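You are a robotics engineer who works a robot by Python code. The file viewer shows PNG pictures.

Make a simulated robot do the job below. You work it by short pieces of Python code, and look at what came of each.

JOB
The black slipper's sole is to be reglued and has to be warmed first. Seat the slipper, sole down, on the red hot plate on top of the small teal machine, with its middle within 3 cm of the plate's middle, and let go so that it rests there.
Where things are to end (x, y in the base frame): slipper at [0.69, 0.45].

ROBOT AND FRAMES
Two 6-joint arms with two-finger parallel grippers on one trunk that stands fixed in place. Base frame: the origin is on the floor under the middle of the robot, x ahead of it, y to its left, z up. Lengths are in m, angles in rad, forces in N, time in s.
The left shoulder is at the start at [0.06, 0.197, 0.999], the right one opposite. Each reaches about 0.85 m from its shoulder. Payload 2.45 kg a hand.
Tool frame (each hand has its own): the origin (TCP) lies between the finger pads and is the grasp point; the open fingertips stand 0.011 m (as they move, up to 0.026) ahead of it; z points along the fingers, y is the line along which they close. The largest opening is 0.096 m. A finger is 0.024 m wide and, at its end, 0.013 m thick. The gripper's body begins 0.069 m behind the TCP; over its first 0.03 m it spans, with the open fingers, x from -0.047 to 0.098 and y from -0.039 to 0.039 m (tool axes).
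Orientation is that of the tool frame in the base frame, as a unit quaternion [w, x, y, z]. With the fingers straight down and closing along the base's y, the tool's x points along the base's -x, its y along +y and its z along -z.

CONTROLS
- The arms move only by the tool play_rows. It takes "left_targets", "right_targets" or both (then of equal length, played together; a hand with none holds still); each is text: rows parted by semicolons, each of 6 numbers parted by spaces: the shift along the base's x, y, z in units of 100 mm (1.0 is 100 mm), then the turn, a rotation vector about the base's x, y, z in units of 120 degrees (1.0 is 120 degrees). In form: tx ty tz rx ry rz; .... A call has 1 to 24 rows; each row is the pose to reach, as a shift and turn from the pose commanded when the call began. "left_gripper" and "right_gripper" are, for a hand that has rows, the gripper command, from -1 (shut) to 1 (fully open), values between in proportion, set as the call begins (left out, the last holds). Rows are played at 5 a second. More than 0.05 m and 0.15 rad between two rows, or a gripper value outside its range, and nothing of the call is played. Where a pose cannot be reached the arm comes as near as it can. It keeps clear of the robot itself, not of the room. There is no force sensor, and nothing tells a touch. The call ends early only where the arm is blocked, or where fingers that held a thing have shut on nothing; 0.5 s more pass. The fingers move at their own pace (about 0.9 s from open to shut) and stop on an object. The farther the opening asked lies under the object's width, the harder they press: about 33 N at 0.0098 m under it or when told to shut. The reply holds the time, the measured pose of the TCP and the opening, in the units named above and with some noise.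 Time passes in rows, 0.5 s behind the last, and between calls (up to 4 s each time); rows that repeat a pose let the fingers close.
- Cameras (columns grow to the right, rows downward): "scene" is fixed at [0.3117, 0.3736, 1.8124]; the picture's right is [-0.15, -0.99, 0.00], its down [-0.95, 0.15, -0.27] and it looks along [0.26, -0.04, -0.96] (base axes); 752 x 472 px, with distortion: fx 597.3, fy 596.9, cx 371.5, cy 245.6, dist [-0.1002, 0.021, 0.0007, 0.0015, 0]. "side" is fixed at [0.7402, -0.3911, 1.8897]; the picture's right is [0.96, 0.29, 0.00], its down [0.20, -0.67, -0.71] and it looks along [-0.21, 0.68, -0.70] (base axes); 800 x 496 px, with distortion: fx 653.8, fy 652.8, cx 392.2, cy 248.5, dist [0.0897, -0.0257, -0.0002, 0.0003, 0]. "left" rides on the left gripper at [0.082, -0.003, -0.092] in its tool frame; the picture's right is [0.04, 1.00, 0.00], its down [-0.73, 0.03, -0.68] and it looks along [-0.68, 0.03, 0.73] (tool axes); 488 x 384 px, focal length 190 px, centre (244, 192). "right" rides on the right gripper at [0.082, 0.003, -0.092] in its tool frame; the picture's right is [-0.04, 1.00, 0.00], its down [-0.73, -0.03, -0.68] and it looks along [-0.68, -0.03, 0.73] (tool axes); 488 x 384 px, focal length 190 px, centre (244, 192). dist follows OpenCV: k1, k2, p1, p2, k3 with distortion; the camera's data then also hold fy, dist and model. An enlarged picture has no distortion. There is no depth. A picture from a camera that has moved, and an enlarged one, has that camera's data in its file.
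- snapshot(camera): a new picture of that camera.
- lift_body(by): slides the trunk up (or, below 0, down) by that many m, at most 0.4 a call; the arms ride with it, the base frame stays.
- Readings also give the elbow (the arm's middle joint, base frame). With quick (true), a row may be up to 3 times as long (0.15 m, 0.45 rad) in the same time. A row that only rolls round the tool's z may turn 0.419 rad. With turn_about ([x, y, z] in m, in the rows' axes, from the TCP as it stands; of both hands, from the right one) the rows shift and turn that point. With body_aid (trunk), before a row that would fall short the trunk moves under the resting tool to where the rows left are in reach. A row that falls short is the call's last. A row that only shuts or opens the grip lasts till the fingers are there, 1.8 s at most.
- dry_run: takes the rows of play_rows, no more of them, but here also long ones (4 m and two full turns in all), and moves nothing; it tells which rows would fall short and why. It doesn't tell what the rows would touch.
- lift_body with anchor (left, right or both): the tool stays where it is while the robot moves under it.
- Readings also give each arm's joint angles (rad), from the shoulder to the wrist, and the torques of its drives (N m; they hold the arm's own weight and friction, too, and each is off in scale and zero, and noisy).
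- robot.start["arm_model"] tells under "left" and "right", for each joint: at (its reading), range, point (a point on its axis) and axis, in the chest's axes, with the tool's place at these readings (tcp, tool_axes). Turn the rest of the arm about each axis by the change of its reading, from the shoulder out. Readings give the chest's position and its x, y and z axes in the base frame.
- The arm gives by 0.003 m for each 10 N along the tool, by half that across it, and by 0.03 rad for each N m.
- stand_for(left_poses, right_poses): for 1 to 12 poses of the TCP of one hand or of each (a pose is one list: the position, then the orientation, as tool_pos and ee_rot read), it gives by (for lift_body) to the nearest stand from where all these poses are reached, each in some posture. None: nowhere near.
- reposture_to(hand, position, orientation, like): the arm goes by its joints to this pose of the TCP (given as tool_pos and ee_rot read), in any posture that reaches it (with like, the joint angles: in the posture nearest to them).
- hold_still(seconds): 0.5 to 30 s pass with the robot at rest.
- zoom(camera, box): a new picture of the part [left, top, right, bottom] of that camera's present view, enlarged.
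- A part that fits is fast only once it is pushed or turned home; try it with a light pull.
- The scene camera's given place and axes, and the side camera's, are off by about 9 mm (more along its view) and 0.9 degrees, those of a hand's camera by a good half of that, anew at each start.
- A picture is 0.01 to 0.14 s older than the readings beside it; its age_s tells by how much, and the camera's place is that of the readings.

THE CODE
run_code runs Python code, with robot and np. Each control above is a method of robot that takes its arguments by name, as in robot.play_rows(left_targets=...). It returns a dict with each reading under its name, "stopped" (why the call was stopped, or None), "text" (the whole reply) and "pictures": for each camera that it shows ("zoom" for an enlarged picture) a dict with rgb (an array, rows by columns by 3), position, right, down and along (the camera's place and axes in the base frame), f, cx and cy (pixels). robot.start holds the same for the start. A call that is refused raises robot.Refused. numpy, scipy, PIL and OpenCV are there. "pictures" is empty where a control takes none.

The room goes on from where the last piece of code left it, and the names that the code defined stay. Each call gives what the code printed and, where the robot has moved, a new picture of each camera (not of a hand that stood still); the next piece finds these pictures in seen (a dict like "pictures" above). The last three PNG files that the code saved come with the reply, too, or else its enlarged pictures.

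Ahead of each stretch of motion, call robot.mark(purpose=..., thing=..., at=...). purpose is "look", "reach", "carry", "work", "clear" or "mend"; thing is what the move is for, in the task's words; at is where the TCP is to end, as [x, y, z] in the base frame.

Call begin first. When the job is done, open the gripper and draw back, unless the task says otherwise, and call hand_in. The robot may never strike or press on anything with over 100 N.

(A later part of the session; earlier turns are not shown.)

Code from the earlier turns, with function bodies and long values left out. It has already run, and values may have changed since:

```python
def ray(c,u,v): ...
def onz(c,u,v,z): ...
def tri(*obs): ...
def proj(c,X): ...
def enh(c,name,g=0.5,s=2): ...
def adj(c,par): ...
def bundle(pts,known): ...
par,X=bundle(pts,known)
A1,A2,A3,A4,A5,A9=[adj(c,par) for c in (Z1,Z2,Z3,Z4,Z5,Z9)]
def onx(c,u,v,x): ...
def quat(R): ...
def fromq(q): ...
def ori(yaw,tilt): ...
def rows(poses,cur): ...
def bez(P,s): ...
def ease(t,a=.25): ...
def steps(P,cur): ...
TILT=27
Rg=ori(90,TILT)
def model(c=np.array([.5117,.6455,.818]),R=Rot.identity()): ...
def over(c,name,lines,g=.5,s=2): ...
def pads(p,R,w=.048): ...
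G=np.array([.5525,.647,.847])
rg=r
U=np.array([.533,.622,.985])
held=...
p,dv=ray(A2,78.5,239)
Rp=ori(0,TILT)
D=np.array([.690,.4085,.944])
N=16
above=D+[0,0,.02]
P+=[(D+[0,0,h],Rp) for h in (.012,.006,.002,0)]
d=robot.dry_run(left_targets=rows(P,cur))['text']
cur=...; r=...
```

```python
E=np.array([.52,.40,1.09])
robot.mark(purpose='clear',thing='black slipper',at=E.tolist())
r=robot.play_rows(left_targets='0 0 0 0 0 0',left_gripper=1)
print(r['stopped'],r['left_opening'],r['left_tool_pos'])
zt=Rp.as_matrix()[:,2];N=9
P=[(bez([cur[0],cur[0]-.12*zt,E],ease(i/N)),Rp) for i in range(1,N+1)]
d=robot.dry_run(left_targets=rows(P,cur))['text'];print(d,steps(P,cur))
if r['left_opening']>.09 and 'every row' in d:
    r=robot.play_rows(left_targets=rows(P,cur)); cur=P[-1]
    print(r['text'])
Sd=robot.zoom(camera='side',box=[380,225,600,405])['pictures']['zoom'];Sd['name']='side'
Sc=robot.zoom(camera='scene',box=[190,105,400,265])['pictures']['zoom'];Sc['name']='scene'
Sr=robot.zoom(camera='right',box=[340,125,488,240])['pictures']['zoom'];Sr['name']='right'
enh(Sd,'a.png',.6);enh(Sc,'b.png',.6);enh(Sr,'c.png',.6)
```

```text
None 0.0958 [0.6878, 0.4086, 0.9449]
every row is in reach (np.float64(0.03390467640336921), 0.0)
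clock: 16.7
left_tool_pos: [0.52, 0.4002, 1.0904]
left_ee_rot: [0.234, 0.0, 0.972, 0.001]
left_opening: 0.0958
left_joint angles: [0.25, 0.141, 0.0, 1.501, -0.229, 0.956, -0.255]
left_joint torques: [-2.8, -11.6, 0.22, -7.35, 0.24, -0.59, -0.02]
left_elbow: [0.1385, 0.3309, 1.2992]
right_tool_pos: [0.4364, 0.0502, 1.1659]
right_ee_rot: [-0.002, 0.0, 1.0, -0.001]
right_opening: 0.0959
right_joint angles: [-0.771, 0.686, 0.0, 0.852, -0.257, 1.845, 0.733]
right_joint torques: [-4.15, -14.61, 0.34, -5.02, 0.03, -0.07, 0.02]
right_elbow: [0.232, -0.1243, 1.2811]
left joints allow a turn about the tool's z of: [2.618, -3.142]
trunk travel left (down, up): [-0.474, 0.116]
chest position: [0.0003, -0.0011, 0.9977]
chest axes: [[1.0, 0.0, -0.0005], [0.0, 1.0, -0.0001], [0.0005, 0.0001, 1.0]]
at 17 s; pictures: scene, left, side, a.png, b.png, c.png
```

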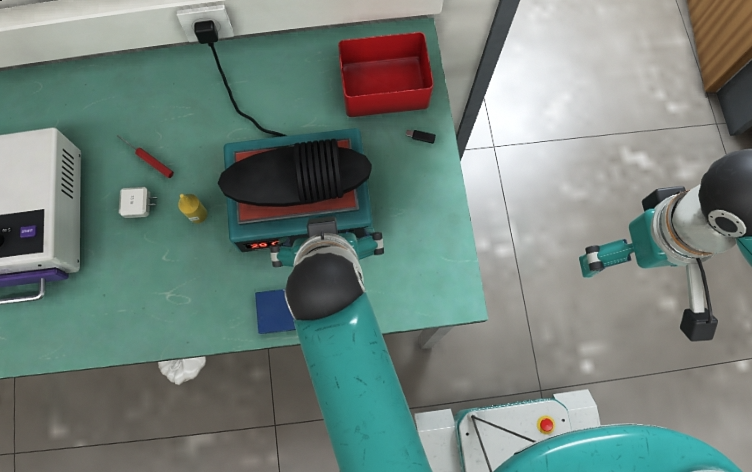

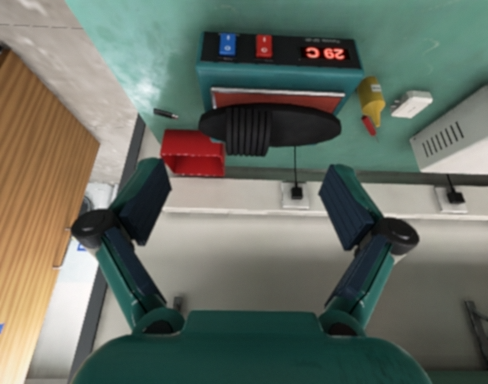

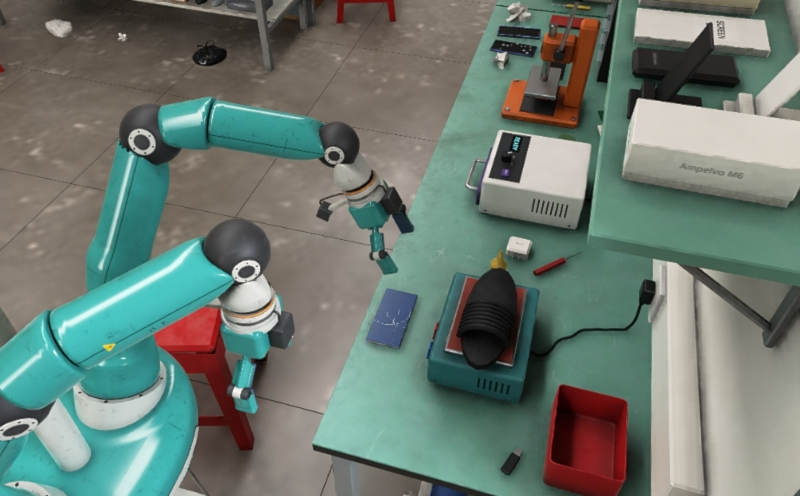

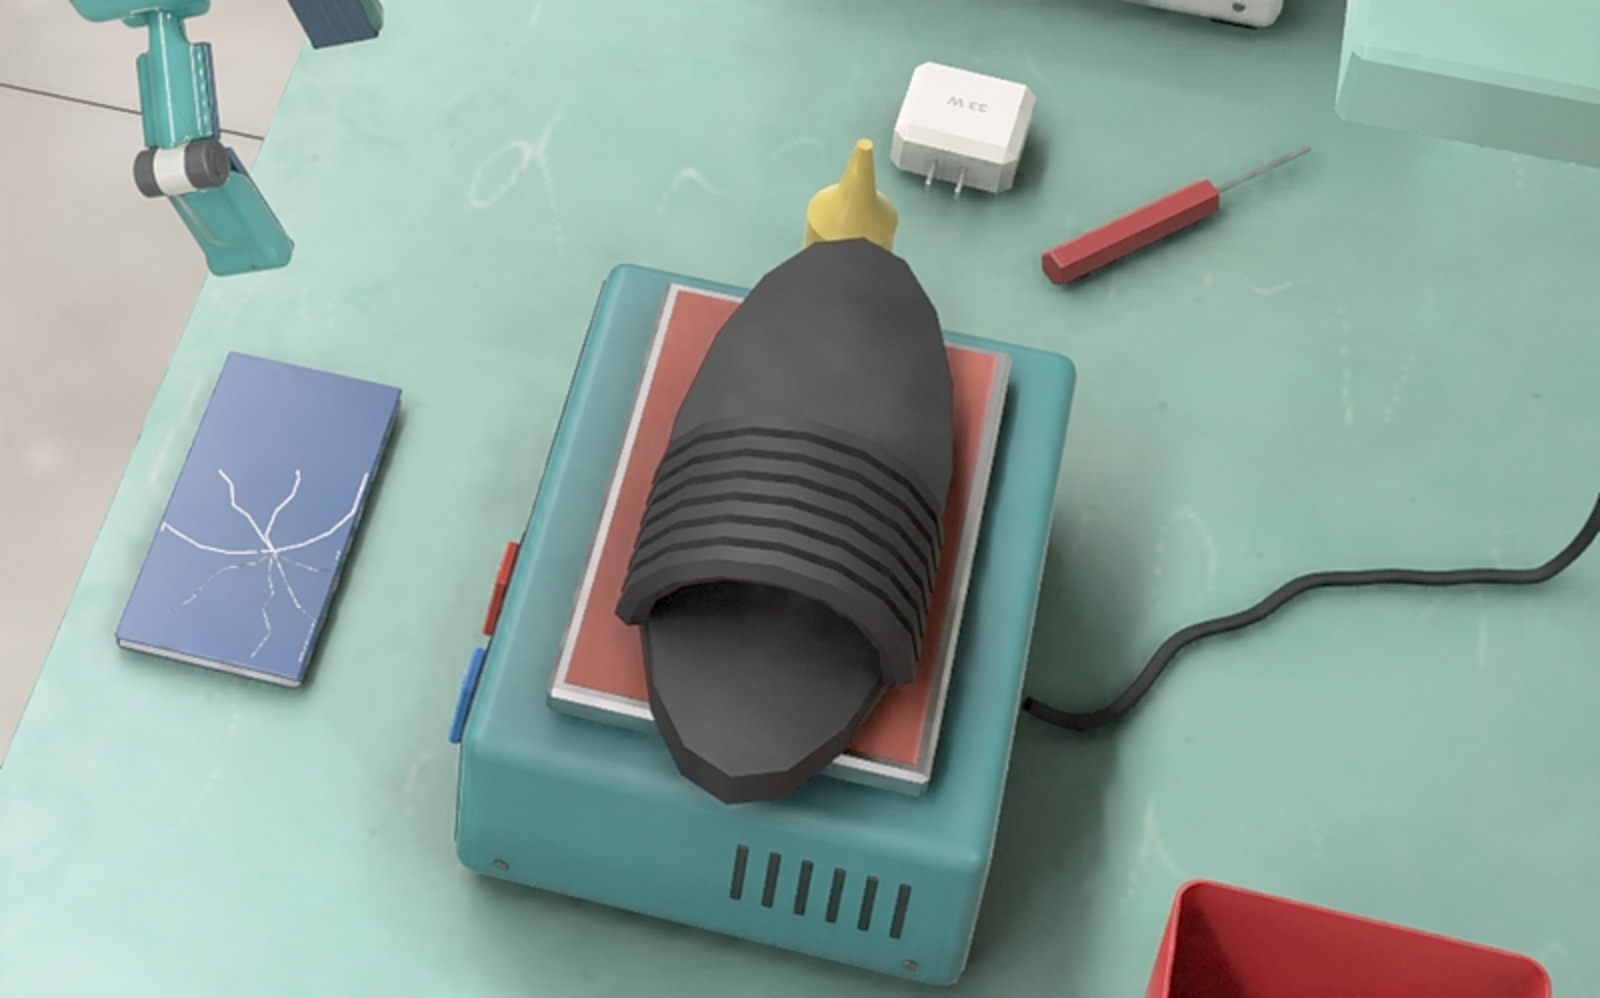

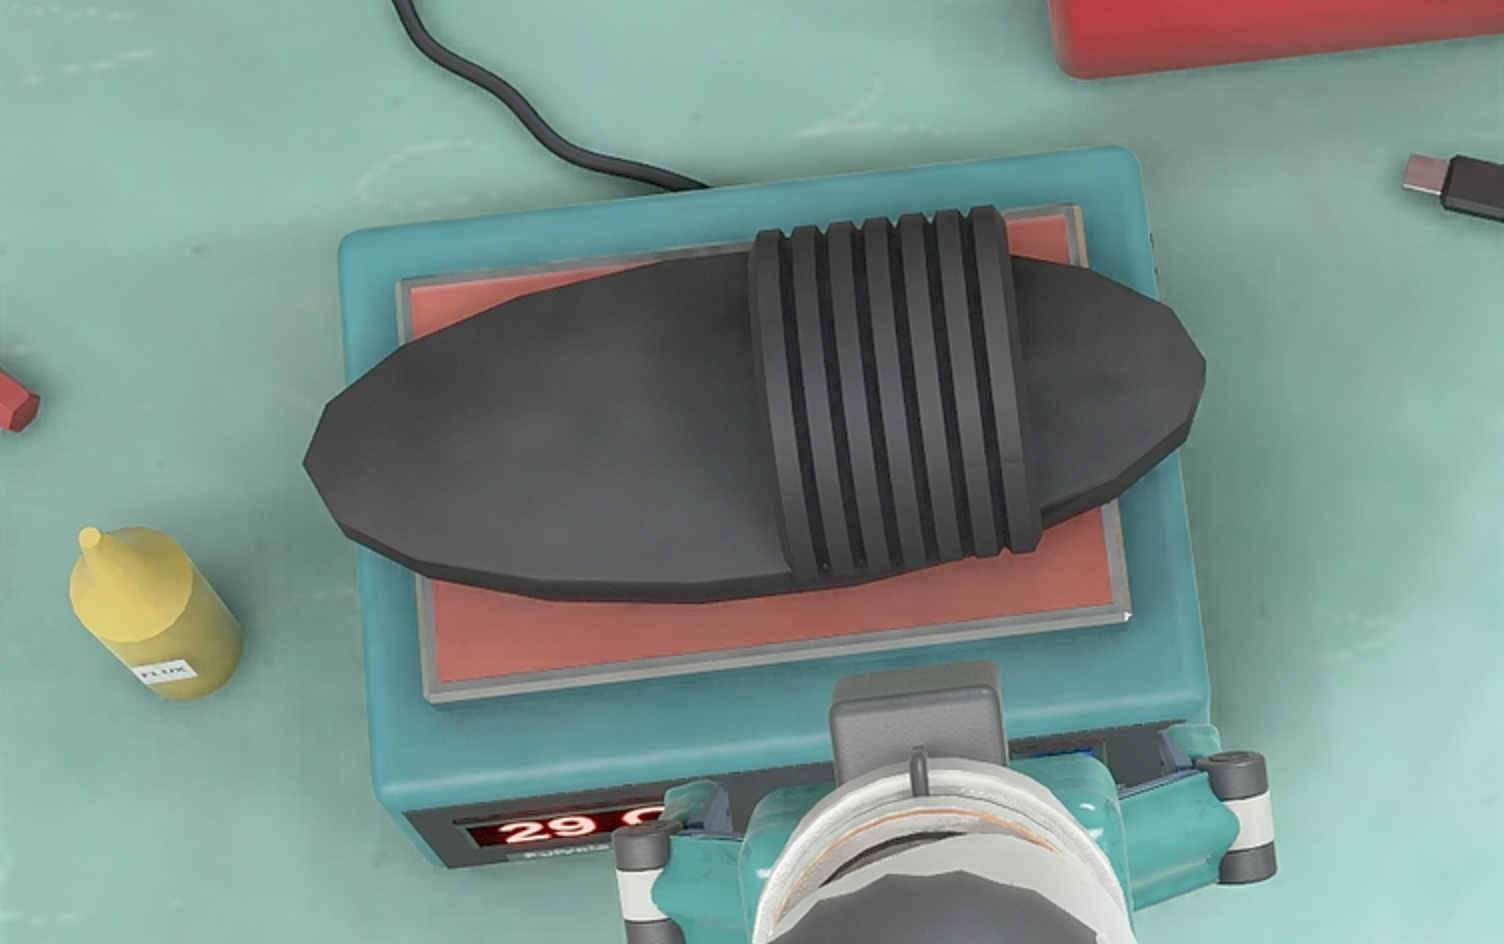

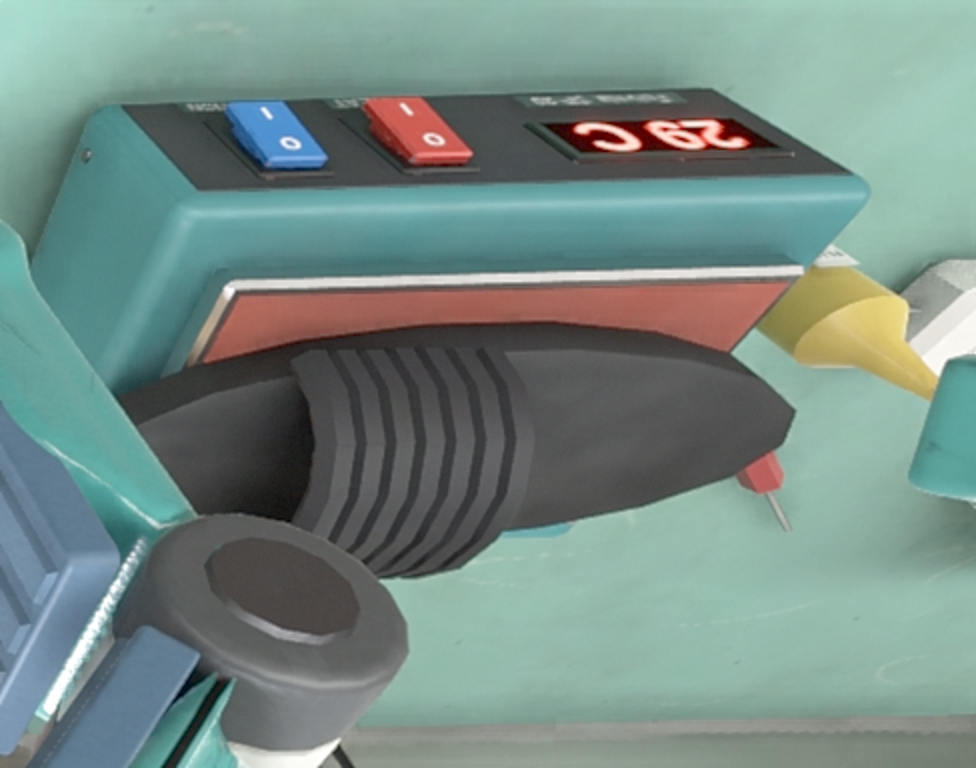

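```python
a,b=adj(Sc,par),adj(Sd,par)
h=tri((a,151.5,231),(b,430,119));t=tri((a,603,181),(b,365,386))
m=(h[0]+t[0])/2;print(h,t,m,np.linalg.norm((m-X['centre'])[:2]))
```

```text
(array([0.6925, 0.5726, 0.9141]), [0.0009, 0.0009]) (array([0.6913, 0.3196, 0.9151]), [0.0001, 0.0001]) [0.6919 0.4461 0.9146] 0.003361923725979721
at 17 s; pictures: none, as the robot has not moved
```

Request:
hand_in()

```text
Handed in.
```

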